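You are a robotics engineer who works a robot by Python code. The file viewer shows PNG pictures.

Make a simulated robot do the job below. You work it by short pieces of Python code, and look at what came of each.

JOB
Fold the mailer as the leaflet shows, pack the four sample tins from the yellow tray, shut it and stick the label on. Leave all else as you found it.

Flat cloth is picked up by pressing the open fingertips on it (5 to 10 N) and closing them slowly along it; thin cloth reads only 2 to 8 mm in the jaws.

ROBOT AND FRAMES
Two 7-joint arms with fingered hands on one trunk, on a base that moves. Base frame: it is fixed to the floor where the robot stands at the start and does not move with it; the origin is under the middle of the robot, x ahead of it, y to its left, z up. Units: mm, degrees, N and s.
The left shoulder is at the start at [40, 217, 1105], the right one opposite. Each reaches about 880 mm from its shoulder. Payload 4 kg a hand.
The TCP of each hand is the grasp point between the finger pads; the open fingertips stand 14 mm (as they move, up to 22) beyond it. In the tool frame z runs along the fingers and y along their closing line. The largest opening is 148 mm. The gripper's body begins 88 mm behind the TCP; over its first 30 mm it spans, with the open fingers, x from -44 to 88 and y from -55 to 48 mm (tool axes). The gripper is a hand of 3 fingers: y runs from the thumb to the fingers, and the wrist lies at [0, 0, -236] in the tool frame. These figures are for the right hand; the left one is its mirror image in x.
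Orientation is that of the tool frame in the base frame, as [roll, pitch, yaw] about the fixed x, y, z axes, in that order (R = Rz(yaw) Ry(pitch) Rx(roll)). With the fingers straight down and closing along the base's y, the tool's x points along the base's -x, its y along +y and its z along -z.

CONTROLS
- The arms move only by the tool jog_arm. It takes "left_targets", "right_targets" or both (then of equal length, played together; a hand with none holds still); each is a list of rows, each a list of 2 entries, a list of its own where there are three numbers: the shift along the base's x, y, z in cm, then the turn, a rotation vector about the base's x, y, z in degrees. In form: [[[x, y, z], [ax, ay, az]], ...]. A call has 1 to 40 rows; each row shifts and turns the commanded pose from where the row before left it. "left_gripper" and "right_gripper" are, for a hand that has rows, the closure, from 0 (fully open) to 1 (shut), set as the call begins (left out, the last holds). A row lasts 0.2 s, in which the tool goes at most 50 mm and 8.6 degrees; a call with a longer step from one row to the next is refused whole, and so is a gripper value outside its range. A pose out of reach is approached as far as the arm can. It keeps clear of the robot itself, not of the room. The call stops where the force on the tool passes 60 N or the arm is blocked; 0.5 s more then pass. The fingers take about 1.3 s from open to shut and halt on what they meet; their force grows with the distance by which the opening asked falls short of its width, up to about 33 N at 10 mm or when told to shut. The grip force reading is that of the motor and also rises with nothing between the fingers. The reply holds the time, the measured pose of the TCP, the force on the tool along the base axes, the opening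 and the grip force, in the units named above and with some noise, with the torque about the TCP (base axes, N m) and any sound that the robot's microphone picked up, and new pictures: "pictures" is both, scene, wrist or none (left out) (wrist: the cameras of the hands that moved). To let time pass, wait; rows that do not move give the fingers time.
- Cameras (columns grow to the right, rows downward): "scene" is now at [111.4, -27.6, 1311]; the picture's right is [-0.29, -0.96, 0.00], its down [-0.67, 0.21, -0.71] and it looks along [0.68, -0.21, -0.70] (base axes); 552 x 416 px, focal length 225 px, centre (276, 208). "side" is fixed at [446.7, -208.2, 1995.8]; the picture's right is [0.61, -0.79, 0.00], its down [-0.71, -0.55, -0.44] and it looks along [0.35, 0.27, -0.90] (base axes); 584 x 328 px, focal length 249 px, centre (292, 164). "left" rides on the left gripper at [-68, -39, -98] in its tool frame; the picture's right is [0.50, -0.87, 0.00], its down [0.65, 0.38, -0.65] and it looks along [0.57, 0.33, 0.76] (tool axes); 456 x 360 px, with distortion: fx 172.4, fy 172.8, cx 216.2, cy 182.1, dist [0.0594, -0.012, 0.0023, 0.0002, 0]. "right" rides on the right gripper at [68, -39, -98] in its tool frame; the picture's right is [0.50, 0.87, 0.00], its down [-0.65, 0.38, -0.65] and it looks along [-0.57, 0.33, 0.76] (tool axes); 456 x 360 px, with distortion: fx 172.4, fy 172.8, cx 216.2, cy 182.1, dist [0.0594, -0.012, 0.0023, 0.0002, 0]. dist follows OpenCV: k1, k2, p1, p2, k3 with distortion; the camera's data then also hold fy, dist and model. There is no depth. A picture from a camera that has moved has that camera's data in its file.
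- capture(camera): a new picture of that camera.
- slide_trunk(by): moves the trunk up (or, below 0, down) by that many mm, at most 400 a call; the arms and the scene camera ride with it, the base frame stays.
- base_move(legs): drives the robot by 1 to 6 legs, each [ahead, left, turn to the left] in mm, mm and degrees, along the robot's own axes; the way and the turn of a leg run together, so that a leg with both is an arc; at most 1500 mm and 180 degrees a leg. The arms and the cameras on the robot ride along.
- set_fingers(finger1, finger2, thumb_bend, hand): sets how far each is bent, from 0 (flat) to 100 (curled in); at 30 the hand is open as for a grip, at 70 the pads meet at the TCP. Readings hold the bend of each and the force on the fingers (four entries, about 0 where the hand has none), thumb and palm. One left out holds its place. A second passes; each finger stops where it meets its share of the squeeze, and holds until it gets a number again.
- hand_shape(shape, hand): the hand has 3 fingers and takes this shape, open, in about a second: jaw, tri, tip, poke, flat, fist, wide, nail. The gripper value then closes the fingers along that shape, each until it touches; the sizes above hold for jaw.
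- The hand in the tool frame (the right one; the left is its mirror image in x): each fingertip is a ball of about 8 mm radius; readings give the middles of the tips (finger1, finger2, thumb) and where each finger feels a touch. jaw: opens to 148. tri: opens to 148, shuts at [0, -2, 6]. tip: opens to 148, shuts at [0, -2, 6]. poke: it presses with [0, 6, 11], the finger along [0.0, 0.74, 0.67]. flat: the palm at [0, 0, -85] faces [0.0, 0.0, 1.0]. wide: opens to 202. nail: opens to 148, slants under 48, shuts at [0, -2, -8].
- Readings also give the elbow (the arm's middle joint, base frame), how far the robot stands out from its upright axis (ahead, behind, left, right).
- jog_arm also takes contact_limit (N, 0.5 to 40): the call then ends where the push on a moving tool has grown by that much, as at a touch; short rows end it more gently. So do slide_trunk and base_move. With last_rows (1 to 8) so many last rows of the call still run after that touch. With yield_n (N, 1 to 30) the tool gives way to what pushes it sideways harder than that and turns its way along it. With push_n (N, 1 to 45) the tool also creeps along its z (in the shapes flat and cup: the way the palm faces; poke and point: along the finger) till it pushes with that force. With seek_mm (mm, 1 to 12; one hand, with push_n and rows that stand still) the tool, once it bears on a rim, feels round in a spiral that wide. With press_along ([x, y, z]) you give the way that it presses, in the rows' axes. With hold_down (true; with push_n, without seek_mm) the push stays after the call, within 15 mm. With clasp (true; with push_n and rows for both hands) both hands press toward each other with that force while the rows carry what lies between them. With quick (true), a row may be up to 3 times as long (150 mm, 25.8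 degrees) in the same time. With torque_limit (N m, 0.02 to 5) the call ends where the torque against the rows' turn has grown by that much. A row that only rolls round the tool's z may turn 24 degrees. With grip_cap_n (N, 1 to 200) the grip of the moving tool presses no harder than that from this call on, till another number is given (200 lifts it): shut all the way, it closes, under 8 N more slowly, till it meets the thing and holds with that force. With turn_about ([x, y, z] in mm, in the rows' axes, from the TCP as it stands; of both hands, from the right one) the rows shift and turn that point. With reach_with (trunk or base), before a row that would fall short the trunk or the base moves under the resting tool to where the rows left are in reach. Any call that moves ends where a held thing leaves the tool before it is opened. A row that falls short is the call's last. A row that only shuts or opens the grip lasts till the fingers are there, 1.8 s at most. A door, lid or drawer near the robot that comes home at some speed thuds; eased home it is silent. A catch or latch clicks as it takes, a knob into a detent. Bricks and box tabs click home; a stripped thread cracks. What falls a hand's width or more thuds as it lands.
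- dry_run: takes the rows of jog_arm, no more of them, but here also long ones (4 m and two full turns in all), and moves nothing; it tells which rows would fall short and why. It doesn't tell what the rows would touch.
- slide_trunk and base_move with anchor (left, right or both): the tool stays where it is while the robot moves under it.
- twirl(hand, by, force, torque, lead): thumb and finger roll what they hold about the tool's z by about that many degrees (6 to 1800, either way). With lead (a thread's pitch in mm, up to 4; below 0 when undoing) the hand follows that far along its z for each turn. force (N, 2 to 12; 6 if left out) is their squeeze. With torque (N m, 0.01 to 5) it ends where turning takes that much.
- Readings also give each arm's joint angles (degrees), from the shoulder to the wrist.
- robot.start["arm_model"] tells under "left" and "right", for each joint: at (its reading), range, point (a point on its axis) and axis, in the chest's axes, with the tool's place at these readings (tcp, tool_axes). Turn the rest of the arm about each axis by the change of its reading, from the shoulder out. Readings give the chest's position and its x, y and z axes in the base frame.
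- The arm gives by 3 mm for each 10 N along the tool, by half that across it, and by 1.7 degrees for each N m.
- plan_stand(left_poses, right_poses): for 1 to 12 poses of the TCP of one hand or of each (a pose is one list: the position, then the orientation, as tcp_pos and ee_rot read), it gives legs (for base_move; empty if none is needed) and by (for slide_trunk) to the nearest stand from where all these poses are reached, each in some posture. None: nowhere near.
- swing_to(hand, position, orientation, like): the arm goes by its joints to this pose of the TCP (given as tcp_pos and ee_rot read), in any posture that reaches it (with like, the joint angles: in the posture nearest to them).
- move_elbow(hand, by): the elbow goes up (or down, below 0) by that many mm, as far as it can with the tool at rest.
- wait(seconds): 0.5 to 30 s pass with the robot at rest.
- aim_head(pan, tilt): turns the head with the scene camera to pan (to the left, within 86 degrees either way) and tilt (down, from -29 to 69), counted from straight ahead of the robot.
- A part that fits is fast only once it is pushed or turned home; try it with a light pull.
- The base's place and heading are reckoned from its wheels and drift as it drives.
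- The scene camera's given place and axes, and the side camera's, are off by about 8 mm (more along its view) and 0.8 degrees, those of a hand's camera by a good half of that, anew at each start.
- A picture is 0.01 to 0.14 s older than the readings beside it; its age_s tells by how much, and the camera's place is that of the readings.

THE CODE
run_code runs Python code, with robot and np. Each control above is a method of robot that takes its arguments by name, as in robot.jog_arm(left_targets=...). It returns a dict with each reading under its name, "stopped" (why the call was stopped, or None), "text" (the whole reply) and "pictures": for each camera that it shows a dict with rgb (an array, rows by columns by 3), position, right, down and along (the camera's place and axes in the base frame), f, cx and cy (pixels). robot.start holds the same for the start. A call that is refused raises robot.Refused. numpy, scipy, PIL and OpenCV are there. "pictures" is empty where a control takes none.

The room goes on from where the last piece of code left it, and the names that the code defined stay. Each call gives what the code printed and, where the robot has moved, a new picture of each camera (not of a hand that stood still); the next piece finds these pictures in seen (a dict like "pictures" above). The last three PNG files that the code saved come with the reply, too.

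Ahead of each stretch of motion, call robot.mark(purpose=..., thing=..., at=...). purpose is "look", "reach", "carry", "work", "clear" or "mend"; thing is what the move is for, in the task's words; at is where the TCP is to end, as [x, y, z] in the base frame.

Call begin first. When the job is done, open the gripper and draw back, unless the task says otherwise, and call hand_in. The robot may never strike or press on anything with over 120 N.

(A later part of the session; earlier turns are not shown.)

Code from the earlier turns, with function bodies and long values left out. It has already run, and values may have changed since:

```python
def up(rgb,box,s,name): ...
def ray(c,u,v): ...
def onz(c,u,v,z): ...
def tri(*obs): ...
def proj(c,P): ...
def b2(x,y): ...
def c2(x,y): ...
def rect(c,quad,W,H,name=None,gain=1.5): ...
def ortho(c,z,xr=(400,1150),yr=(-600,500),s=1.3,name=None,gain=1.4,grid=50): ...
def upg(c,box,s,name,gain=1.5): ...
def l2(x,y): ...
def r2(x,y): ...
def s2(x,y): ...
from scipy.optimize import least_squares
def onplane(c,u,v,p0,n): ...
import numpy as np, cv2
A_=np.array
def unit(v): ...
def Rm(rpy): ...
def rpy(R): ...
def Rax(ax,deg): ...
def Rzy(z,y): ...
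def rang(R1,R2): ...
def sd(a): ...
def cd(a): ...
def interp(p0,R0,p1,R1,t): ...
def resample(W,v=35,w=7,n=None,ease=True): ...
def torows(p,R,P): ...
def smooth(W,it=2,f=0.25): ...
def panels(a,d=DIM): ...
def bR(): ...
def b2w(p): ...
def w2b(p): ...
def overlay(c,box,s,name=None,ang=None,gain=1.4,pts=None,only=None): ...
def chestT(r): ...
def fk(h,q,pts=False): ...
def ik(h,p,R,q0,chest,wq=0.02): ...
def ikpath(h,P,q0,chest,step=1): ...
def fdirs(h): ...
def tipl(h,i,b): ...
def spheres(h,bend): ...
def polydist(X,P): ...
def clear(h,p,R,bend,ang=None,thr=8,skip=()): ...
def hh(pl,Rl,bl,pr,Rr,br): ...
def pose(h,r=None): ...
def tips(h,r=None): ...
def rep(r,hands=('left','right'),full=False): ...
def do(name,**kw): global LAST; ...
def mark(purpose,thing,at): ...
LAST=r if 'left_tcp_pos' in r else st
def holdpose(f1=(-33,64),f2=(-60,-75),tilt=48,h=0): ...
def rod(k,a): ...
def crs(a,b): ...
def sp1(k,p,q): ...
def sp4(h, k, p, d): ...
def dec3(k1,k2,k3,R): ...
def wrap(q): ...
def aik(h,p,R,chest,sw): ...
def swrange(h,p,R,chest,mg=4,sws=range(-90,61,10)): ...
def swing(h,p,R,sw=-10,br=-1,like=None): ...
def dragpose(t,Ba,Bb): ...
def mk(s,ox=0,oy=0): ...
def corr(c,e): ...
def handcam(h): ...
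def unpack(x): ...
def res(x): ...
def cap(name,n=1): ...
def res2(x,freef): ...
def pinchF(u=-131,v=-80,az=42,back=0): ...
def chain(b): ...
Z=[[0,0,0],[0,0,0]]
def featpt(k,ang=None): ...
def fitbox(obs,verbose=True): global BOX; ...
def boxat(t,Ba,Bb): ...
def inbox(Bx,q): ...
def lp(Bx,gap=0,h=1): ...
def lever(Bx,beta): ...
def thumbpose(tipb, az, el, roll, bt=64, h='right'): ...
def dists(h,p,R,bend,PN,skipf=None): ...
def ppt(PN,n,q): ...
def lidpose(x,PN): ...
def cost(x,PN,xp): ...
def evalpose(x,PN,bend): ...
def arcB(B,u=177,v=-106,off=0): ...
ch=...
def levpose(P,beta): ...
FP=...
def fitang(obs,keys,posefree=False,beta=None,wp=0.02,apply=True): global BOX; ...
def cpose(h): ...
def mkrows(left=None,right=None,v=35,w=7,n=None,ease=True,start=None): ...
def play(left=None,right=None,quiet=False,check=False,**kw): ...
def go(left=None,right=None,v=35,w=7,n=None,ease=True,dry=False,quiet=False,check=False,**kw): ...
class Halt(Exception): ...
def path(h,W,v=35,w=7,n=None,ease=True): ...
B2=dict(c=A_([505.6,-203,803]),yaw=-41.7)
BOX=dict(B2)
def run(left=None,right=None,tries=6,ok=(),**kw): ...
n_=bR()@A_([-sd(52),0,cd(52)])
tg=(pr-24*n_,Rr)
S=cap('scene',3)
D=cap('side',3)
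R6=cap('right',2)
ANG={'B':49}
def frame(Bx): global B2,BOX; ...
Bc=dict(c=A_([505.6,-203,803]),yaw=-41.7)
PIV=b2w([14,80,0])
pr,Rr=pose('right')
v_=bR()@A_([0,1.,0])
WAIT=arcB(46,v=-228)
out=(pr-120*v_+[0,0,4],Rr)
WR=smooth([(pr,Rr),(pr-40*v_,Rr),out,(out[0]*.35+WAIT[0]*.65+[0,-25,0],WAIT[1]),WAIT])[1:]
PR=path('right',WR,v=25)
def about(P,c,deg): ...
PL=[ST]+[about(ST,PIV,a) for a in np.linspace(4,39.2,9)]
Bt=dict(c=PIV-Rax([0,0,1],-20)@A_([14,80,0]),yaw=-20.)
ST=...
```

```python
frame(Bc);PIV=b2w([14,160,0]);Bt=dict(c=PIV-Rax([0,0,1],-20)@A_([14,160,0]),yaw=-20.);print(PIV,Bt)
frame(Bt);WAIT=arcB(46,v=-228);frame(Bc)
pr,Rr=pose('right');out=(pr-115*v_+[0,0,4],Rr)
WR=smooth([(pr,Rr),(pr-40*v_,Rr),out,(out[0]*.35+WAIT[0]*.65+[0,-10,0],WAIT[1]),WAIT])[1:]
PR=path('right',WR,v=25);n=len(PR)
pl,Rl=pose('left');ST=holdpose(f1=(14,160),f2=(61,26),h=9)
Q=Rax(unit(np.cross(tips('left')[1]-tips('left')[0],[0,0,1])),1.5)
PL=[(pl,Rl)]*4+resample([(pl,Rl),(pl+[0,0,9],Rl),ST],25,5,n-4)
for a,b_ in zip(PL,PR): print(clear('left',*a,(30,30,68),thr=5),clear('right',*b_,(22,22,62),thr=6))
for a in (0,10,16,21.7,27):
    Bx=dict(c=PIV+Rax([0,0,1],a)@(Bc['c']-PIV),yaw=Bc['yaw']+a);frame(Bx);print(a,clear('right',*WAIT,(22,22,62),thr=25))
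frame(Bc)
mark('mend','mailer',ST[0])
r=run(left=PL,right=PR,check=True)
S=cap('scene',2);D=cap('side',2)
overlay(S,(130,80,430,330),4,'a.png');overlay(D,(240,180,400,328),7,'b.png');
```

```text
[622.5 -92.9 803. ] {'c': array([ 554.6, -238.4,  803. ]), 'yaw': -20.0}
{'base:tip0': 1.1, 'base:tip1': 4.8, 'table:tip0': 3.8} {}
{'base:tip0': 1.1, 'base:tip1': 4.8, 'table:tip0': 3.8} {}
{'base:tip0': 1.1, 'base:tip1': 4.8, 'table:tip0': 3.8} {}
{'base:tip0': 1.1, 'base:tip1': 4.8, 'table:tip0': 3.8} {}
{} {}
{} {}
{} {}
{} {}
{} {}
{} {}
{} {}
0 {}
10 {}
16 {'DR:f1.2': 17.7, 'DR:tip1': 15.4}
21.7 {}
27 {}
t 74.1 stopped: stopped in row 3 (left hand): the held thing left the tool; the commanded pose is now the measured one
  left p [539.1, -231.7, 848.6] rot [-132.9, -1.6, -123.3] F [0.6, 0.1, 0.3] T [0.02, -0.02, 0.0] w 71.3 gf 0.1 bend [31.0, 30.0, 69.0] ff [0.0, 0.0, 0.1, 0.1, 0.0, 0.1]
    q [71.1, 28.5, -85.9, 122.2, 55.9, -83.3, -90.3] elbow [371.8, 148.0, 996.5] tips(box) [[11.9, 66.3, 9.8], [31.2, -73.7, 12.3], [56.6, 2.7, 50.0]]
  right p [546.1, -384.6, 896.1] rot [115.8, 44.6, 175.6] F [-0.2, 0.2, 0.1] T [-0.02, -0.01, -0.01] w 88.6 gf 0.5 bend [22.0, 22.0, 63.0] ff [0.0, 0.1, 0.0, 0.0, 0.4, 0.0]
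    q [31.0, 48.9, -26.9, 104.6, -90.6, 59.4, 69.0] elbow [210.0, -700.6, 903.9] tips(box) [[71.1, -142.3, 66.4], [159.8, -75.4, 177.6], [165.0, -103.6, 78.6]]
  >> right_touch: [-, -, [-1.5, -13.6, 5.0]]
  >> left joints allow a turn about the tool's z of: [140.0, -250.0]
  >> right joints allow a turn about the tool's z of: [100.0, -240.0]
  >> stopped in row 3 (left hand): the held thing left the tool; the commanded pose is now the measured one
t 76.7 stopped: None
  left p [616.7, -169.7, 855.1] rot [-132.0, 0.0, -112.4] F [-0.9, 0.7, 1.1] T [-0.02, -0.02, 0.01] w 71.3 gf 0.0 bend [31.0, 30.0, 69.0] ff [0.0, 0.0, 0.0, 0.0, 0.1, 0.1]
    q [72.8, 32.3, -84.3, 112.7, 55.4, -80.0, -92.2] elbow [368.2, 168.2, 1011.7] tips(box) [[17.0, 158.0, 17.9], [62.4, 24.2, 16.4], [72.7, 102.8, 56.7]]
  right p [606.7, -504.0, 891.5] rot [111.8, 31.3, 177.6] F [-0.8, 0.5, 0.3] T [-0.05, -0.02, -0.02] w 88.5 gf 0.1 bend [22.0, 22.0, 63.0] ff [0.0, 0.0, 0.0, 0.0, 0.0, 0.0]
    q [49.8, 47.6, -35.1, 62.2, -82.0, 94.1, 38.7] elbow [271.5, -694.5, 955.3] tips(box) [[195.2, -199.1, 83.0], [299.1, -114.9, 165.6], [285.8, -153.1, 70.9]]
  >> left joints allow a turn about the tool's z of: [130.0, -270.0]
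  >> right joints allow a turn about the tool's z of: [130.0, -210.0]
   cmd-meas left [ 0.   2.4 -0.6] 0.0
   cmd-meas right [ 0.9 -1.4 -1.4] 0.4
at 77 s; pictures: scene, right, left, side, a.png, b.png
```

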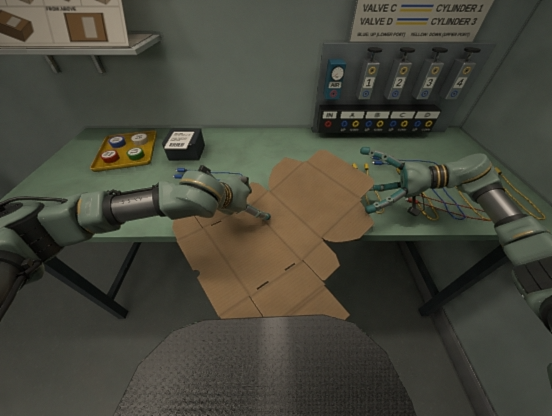

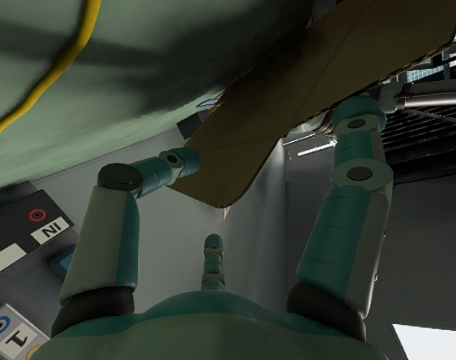

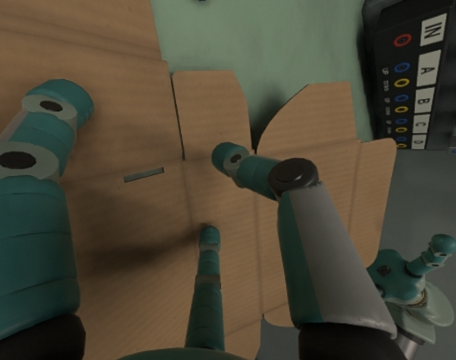

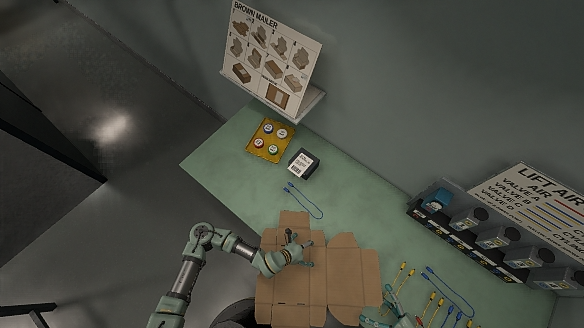

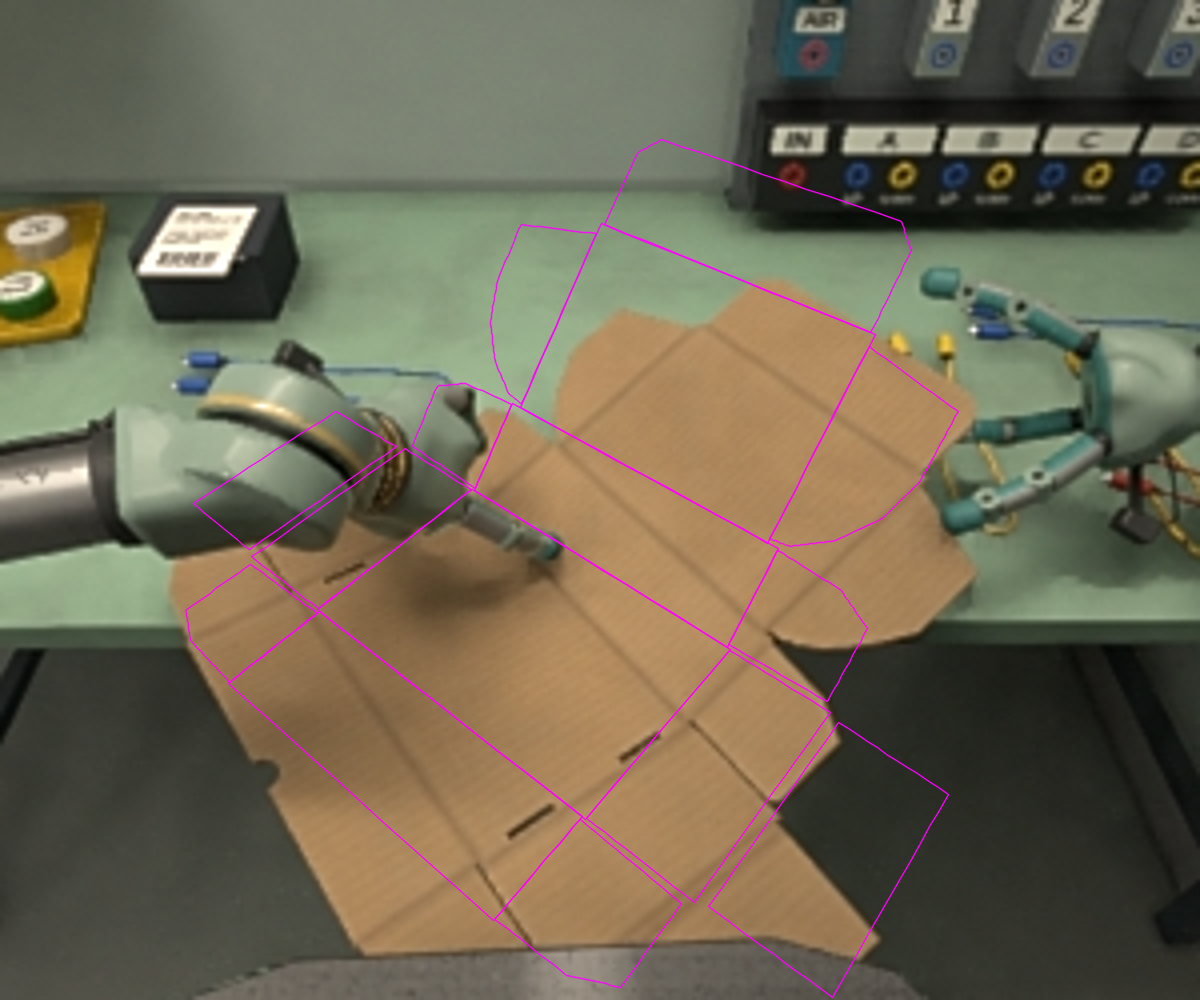

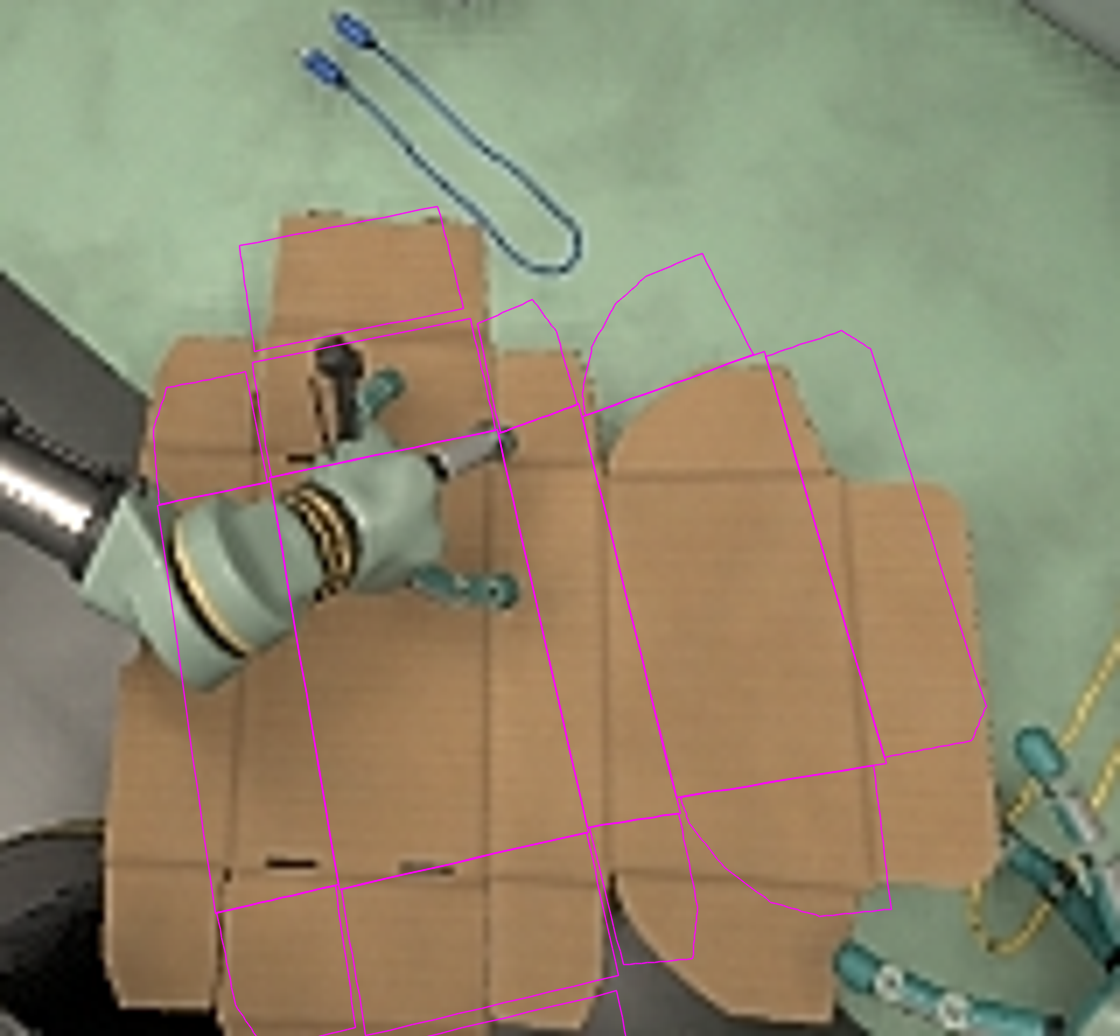

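```python
L6=cap('left',2);R6=cap('right',2)
def fit6(obs,keys,x0=None,wp=0.02):
    global BOX
    a0=[ANG.get(k,0.) for k in keys];n=len(keys)
    def mkb(x): return dict(c=A_(x[n:n+3]),yaw=x[n+3],R=Rax([0,0,1],x[n+3])@Rax([0,1,0],x[n+4])@Rax([1,0,0],x[n+5]))
    def f(x):
        a=dict(ANG);a.update(zip(keys,x[:n]));PN=panels(a);Bx=mkb(x);out=[]
        for c,m,O in obs:
            P=A_([Bx['c']+Bx['R']@ppt(PN,FP[k][0],[*FP[k][1],0]) for k in O]);out+=list((proj(c,P)-A_([m(*v) for v in O.values()])).ravel())
        return np.r_[out,wp*(x[:n]-a0)]
    s=least_squares(f,np.r_[a0,BOX['c'],BOX['yaw'],0,0],loss='soft_l1');x=s.x
    res_={k:round(float(v),1) for k,v in zip(keys,x)};print(res_,'c,yaw,pitch(v),roll(u)',x[n:],'rms',round(float(np.sqrt(np.mean(s.fun**2))),2))
    ANG.update(res_);BOX=mkb(x);return x
BOX=dict(c=A_([495.,-190,803]),yaw=-54);ANG={'B':25}
x=fit6([(D,mk(7,240,180),dict(I_FL=(282,214),I_BL=(482,226),Df_L=(782,366),Lf_L=(843,482),Lf_R=(866,884),So_FR=(268,862),Si_FR=(317,864),Si_BR=(401,866),So_BR=(453,871),E_FL=(181,338),E_BL=(575,353),Lh_L=(609,472),Lh_R=(612,876),Df_R=(833,1016),E_FR=(119,1005))),
 (S,mk(4,130,80),dict(Df_L=(621,310),Lf_L=(706,325),Lf_R=(922,472),Df_R=(976,578),I_BR=(880,938),C_FR=(478,865),So_FR=(509,836),Si_FR=(553,806),Si_BR=(621,760),So_BR=(660,734),N=(276,770),Lh_R=(770,633),Lh_L=(556,441),C_BR=(690,720),So_FL=(325,580),Si_FL=(364,566),E_BR=(840,742))),
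 (L6,mk(1),dict(So_BL=(164,171),Si_BL=(124,179),C_BL=(184,159),Lh_L=(254,153),Df_L=(351,83),Lf_L=(359,141),Lh_R=(264,314)))],['B','lid','tuck'])
PN=panels(ANG)
print({k:(round(b2w(P)[:,2].min()-803),round(b2w(P)[:,2].max()-803)) for k,P in PN.items() if k[0]!='_'})
print(w2b(tips('left')),w2b(tips('right')))
print(clear('right',*pose('right'),(22,22,62),thr=20),clear('left',*pose('left'),(30,30,68),thr=20))
overlay(S,(130,80,430,330),4,'a.png');overlay(L6,(0,0,456,360),2.5,'b.png');overlay(R6,(0,0,456,360),2.5,'c.png',gain=2);
```

```text
{'B': 22.4, 'lid': 3.2, 'tuck': 0.0} c,yaw,pitch(v),roll(u) [ 482.  -178.   808.6  -55.2    3.2   -0.1] rms 0.77
{'base': (1, 10), 'F': (10, 14), 'FL': (10, 14), 'FR': (10, 14), 'B': (1, 26), 'BL': (2, 25), 'BR': (2, 26), 'lid': (26, 82), 'tuck': (82, 108), 'DL': (27, 79), 'DR': (27, 79), 'SL': (1, 10), 'IL': (1, 9), 'SR': (2, 10), 'IR': (2, 10)}
[[ 12.9 162.7  13.2]
 [ 88.3  43.2  15.8]
 [ 77.7 122.   55.6]] [[ 265.5 -142.9   92.3]
 [ 342.1  -36.9  179.5]
 [ 343.5  -77.1   84.7]]
{'DR:f0.2': 3.7, 'DR:tip0': -0.1} {'base:f1.2': 13.5, 'base:tip1': 12.0, 'B:f1.2': 7.6, 'B:tip1': 2.4, 'SL:f0.2': 8.1, 'SL:tip0': 4.1, 'table:f0.2': 15.7, 'table:tip0': 11.6, 'table:f1.2': 15.7, 'table:tip1': 11.6}
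at 77 s; pictures: a.png, b.png, c.png
```

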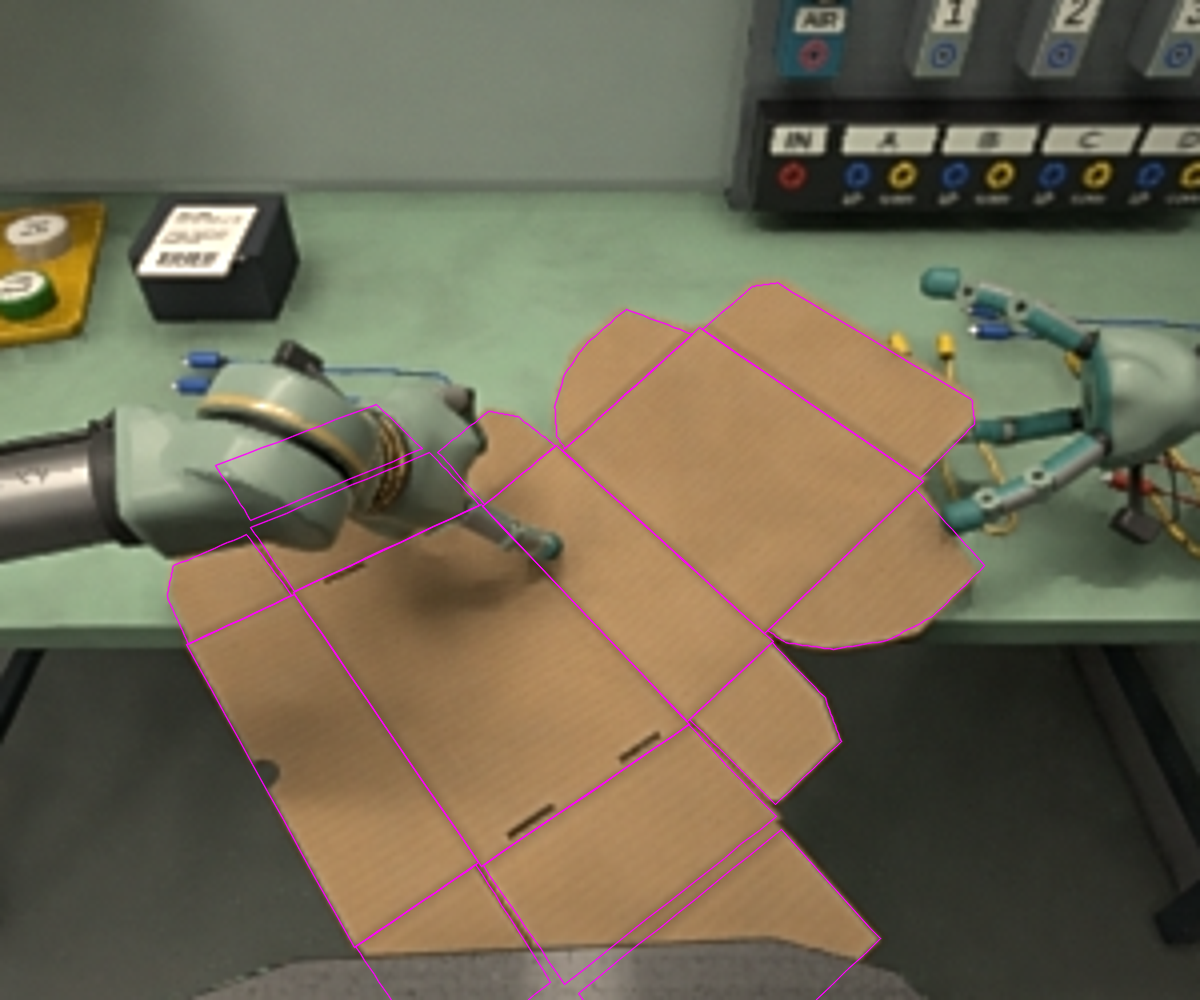

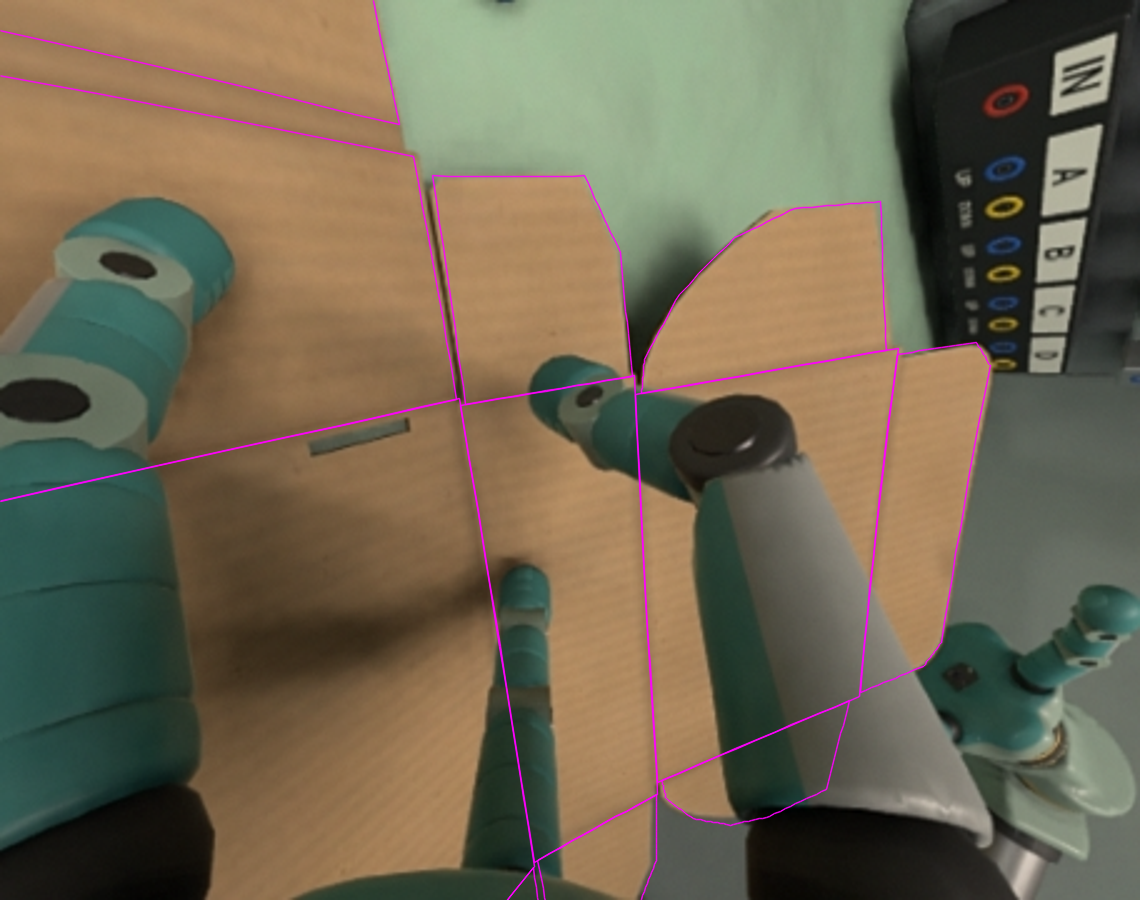

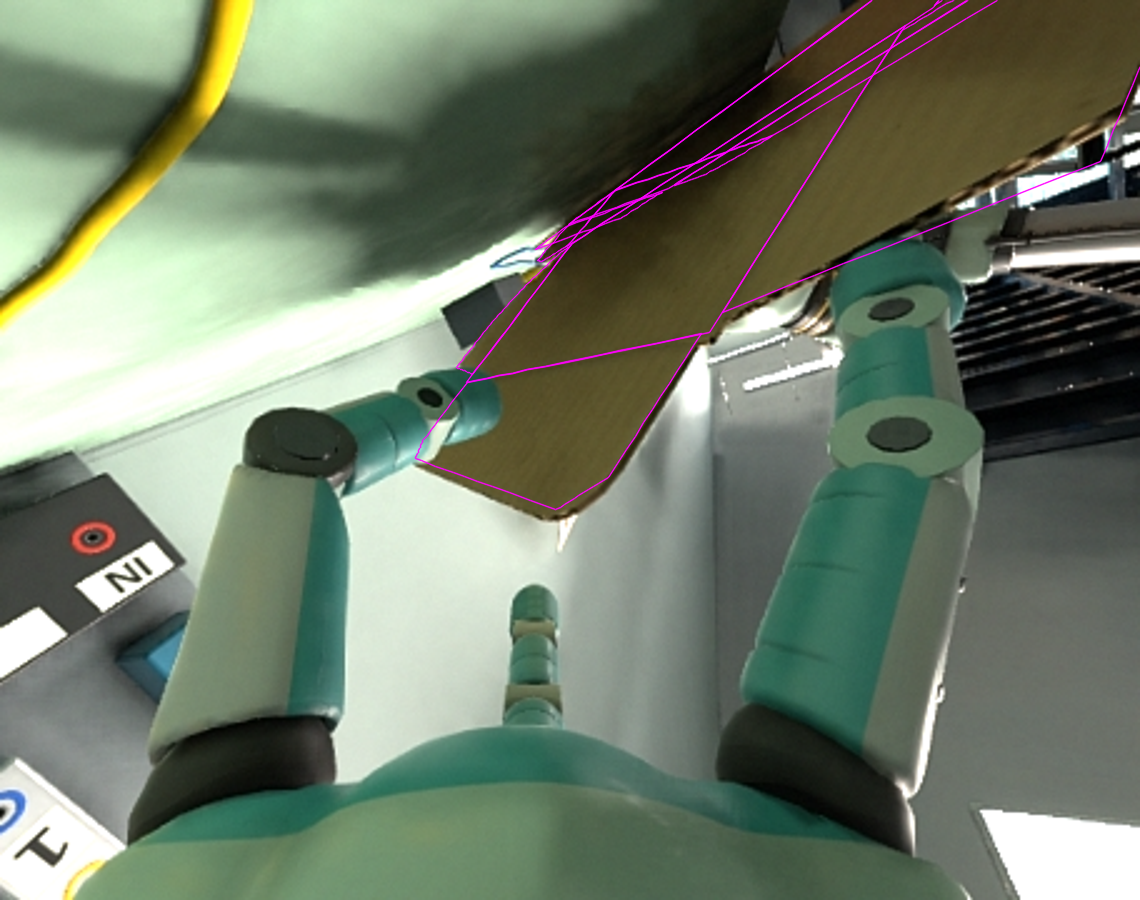

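```python
Bc=dict(c=A_([482.2,-178,803]),yaw=-55.2);Btilt=dict(BOX)
pl,Rl=pose('left');T=tips('left');t1l=A_(LAST['left_fingertips'][0])
Q=Rax(unit(np.cross(T[1]-T[0],[0,0,1])),3.0);Rn=Q@Rl
PIV=inbox(Bc,[-22,172,0])
def pinpose(h): return PIV+[0,0,h]-Rn@t1l,Rn
print(clear('left',*pinpose(21),(30,30,68),thr=10))
mark('mend','mailer',pinpose(10)[0]);CMD={}
r=run(left=path('left',[pinpose(22)],v=16))
r=run(left=path('left',[pinpose(4)],v=2.5,ease=False),contact_limit=3,ok=('force on the tool changed',))
def hold(h,n,rows=4,tries=3):
    for k in range(tries):
        r=do('jog_arm',**{h+'_targets':[Z]*rows},push_n=n,press_along=[0,0,-1],hold_down=True);CMD[h]=None
        if r['stopped'] is None and r.get(h+'_still pressing with'): break
    else: rep(r,[h]);raise Halt('no hold')
    rep(r,[h]);return r
r=hold('left',7)
frame(Bc);ANG={'B':25,'lid':2}
S=cap('scene',2);D=cap('side',2);R6=cap('right',2)
overlay(S,(130,80,430,330),4,'a.png');overlay(D,(240,180,400,328),7,'b.png');overlay(R6,(0,0,456,360),2.5,'c.png',gain=2);print(LAST['right_finger forces'])
```

```text
{'SL:f0.2': 9.2, 'SL:tip0': 5.2}
t 78.2 stopped: None
  left p [604.4, -130.9, 862.7] rot [-132.3, -3.1, -112.3] F [0.8, 0.2, 0.1] T [0.0, 0.05, -0.01] w 71.3 gf 0.0 bend [31.0, 30.0, 69.0] ff [0.0, 0.0, 0.0, 0.0, 0.0, 0.0]
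    q [72.9, 39.4, -83.1, 116.6, 57.2, -75.3, -94.6] elbow [347.1, 206.3, 1022.6] tips(box) [[-25.3, 172.9, 15.0], [49.8, 53.7, 25.3], [38.3, 134.3, 61.0]]
  >> left joints allow a turn about the tool's z of: [130.0, -310.0]
   cmd-meas left [ 0.5 -2.5  0.1] 0.3
t 80.4 stopped: stopped in row 8 (left hand): the force on the tool changed by as much as was asked; the commanded pose now lies on the row's line, as far along as the tool got
  left p [603.3, -131.6, 849.2] rot [-132.3, -2.8, -112.2] F [0.2, -0.9, 1.7] T [0.07, 0.02, 0.02] w 70.9 gf 0.7 bend [31.0, 30.0, 69.0] ff [1.4, 0.0, 0.1, 0.1, 0.0, 0.0]
    q [71.3, 39.2, -83.5, 116.1, 55.1, -74.6, -94.7] elbow [343.3, 205.4, 1011.8] tips(box) [[-22.7, 172.6, 4.1], [50.6, 52.6, 11.4], [39.0, 133.0, 47.5]]
  >> left_touch: [[-73.4, 46.4, 12.8], -, -]
  >> left joints allow a turn about the tool's z of: [130.0, -310.0]
  >> stopped in row 8 (left hand): the force on the tool changed by as much as was asked; the commanded pose now lies on the row's line, as far along as the tool got
t 81.5 stopped: None
  left p [604.0, -131.7, 848.0] rot [-132.3, -2.5, -112.1] F [-2.0, -0.7, 6.3] T [0.4, 0.07, 0.15] w 70.3 gf 3.2 bend [31.0, 30.0, 69.0] ff [5.8, 0.0, 0.1, 0.1, 0.0, 0.0]
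    q [71.2, 39.0, -83.6, 115.8, 54.8, -74.8, -94.6] elbow [344.1, 206.0, 1009.8] tips(box) [[-22.9, 172.8, 2.4], [51.2, 53.3, 9.9], [39.6, 133.5, 46.3]]
  >> left_mean force: [-1.33, 0.01, 3.89]
  >> left_still pressing with: 7
  >> left_touch: [[-73.2, 44.1, 12.1], -, -]
  >> right_mean force: [0.27, -0.05, -0.12]
  >> left joints allow a turn about the tool's z of: [130.0, -300.0]
[0.0, 0.0, 0.0, 0.1, 0.0, 0.1]
at 82 s; pictures: scene, left, side, a.png, b.png, c.png
```

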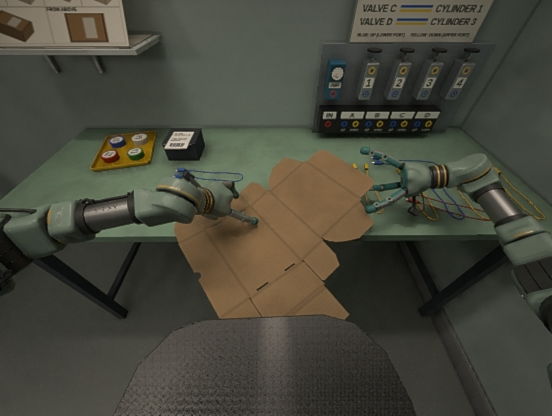

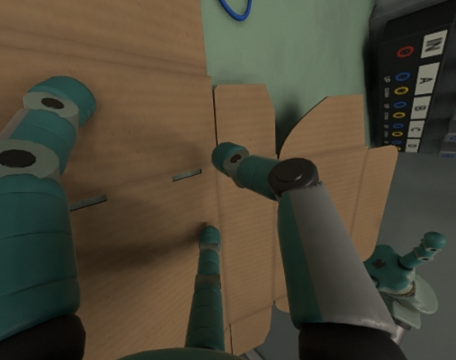

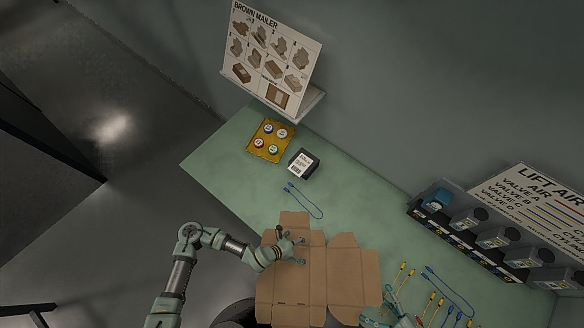

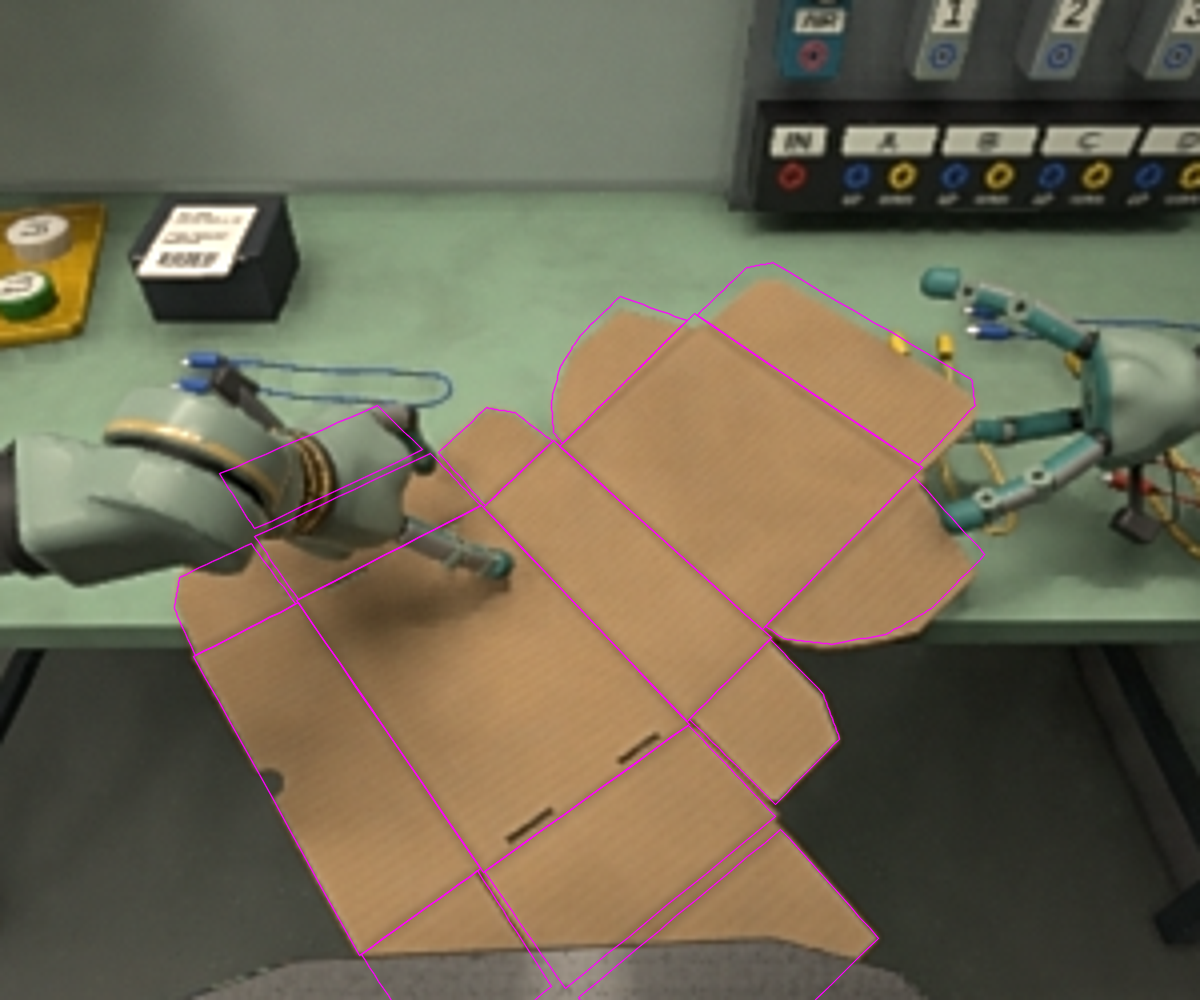

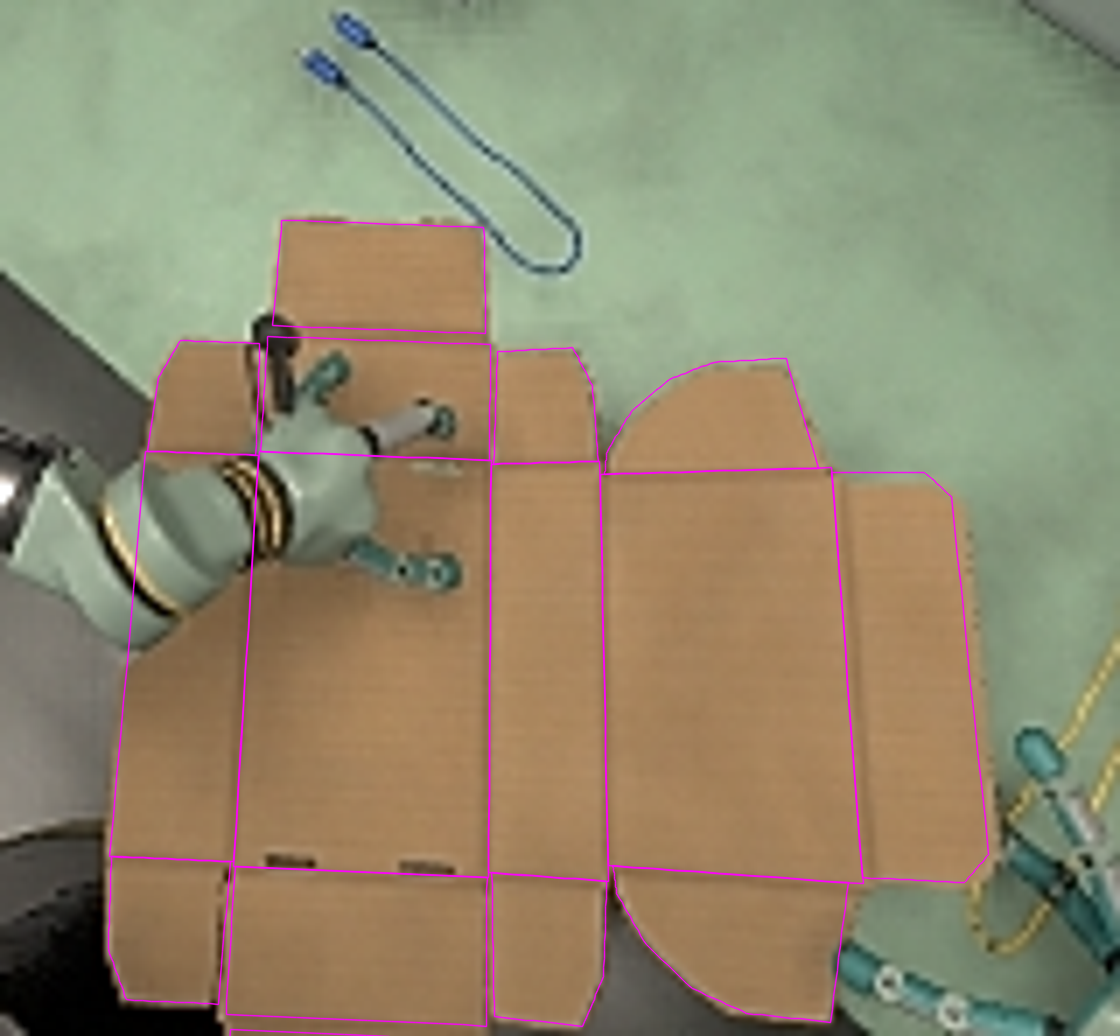

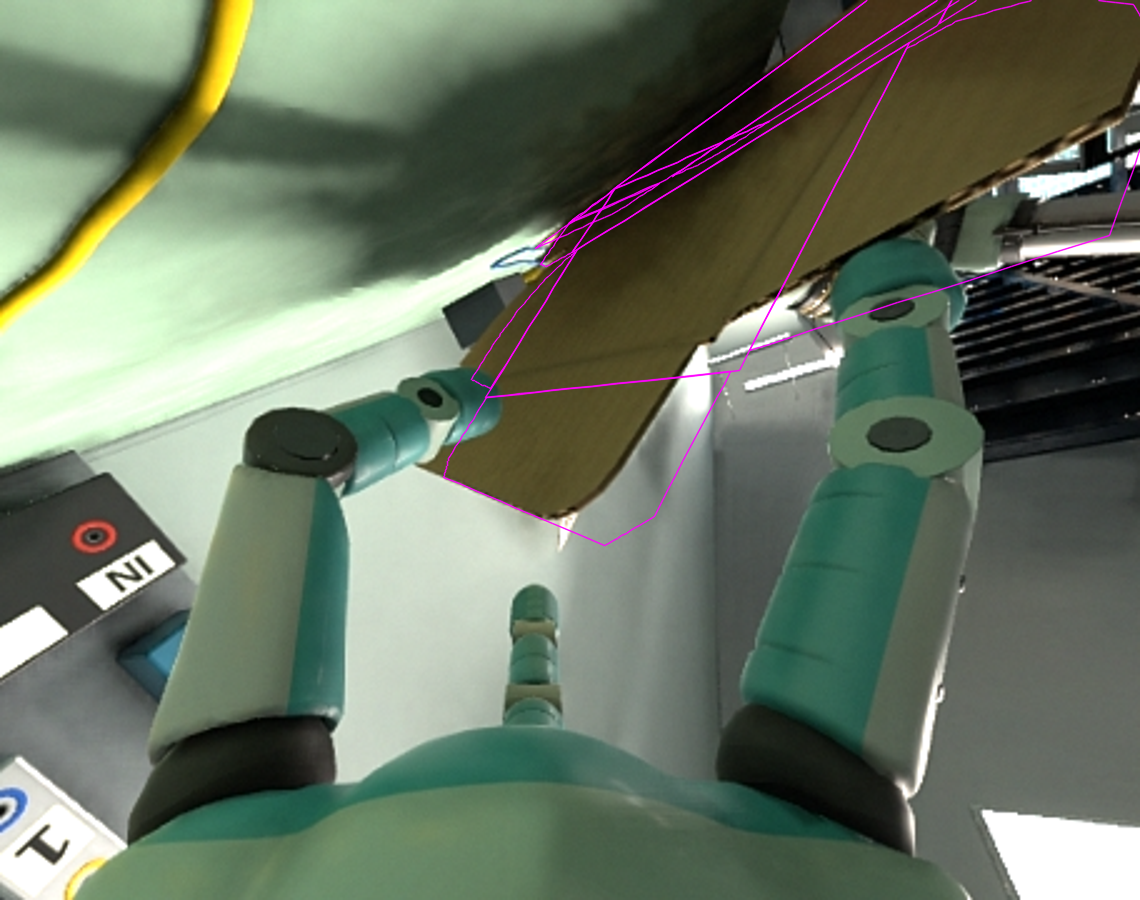

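```python
import inspect
cs=cap('scene',3);cd_=cap('side',3);cr=cap('right',2)
overlay(cs,(100,60,460,360),3.5,'a.png');overlay(cd_,(220,160,420,328),6,'b.png');overlay(cr,(0,0,456,360),2.5,'c.png')
print(tips('right'),tips('left'))
print([w2b(t) for t in tips('right')])
```

```text
[[ 518.7 -481.3  886.1]
 [ 652.2 -488.   969. ]
 [ 616.9 -507.9  874.2]] [[ 610.9  -60.7  812.1]
 [ 555.2 -190.   815.6]
 [ 615.7 -136.4  852.5]]
[array([ 269.9, -143.1,   83.1]), array([351.6, -37.4, 166. ]), array([347.7, -77.7,  71.2])]
at 82 s; pictures: a.png, b.png, c.png
```

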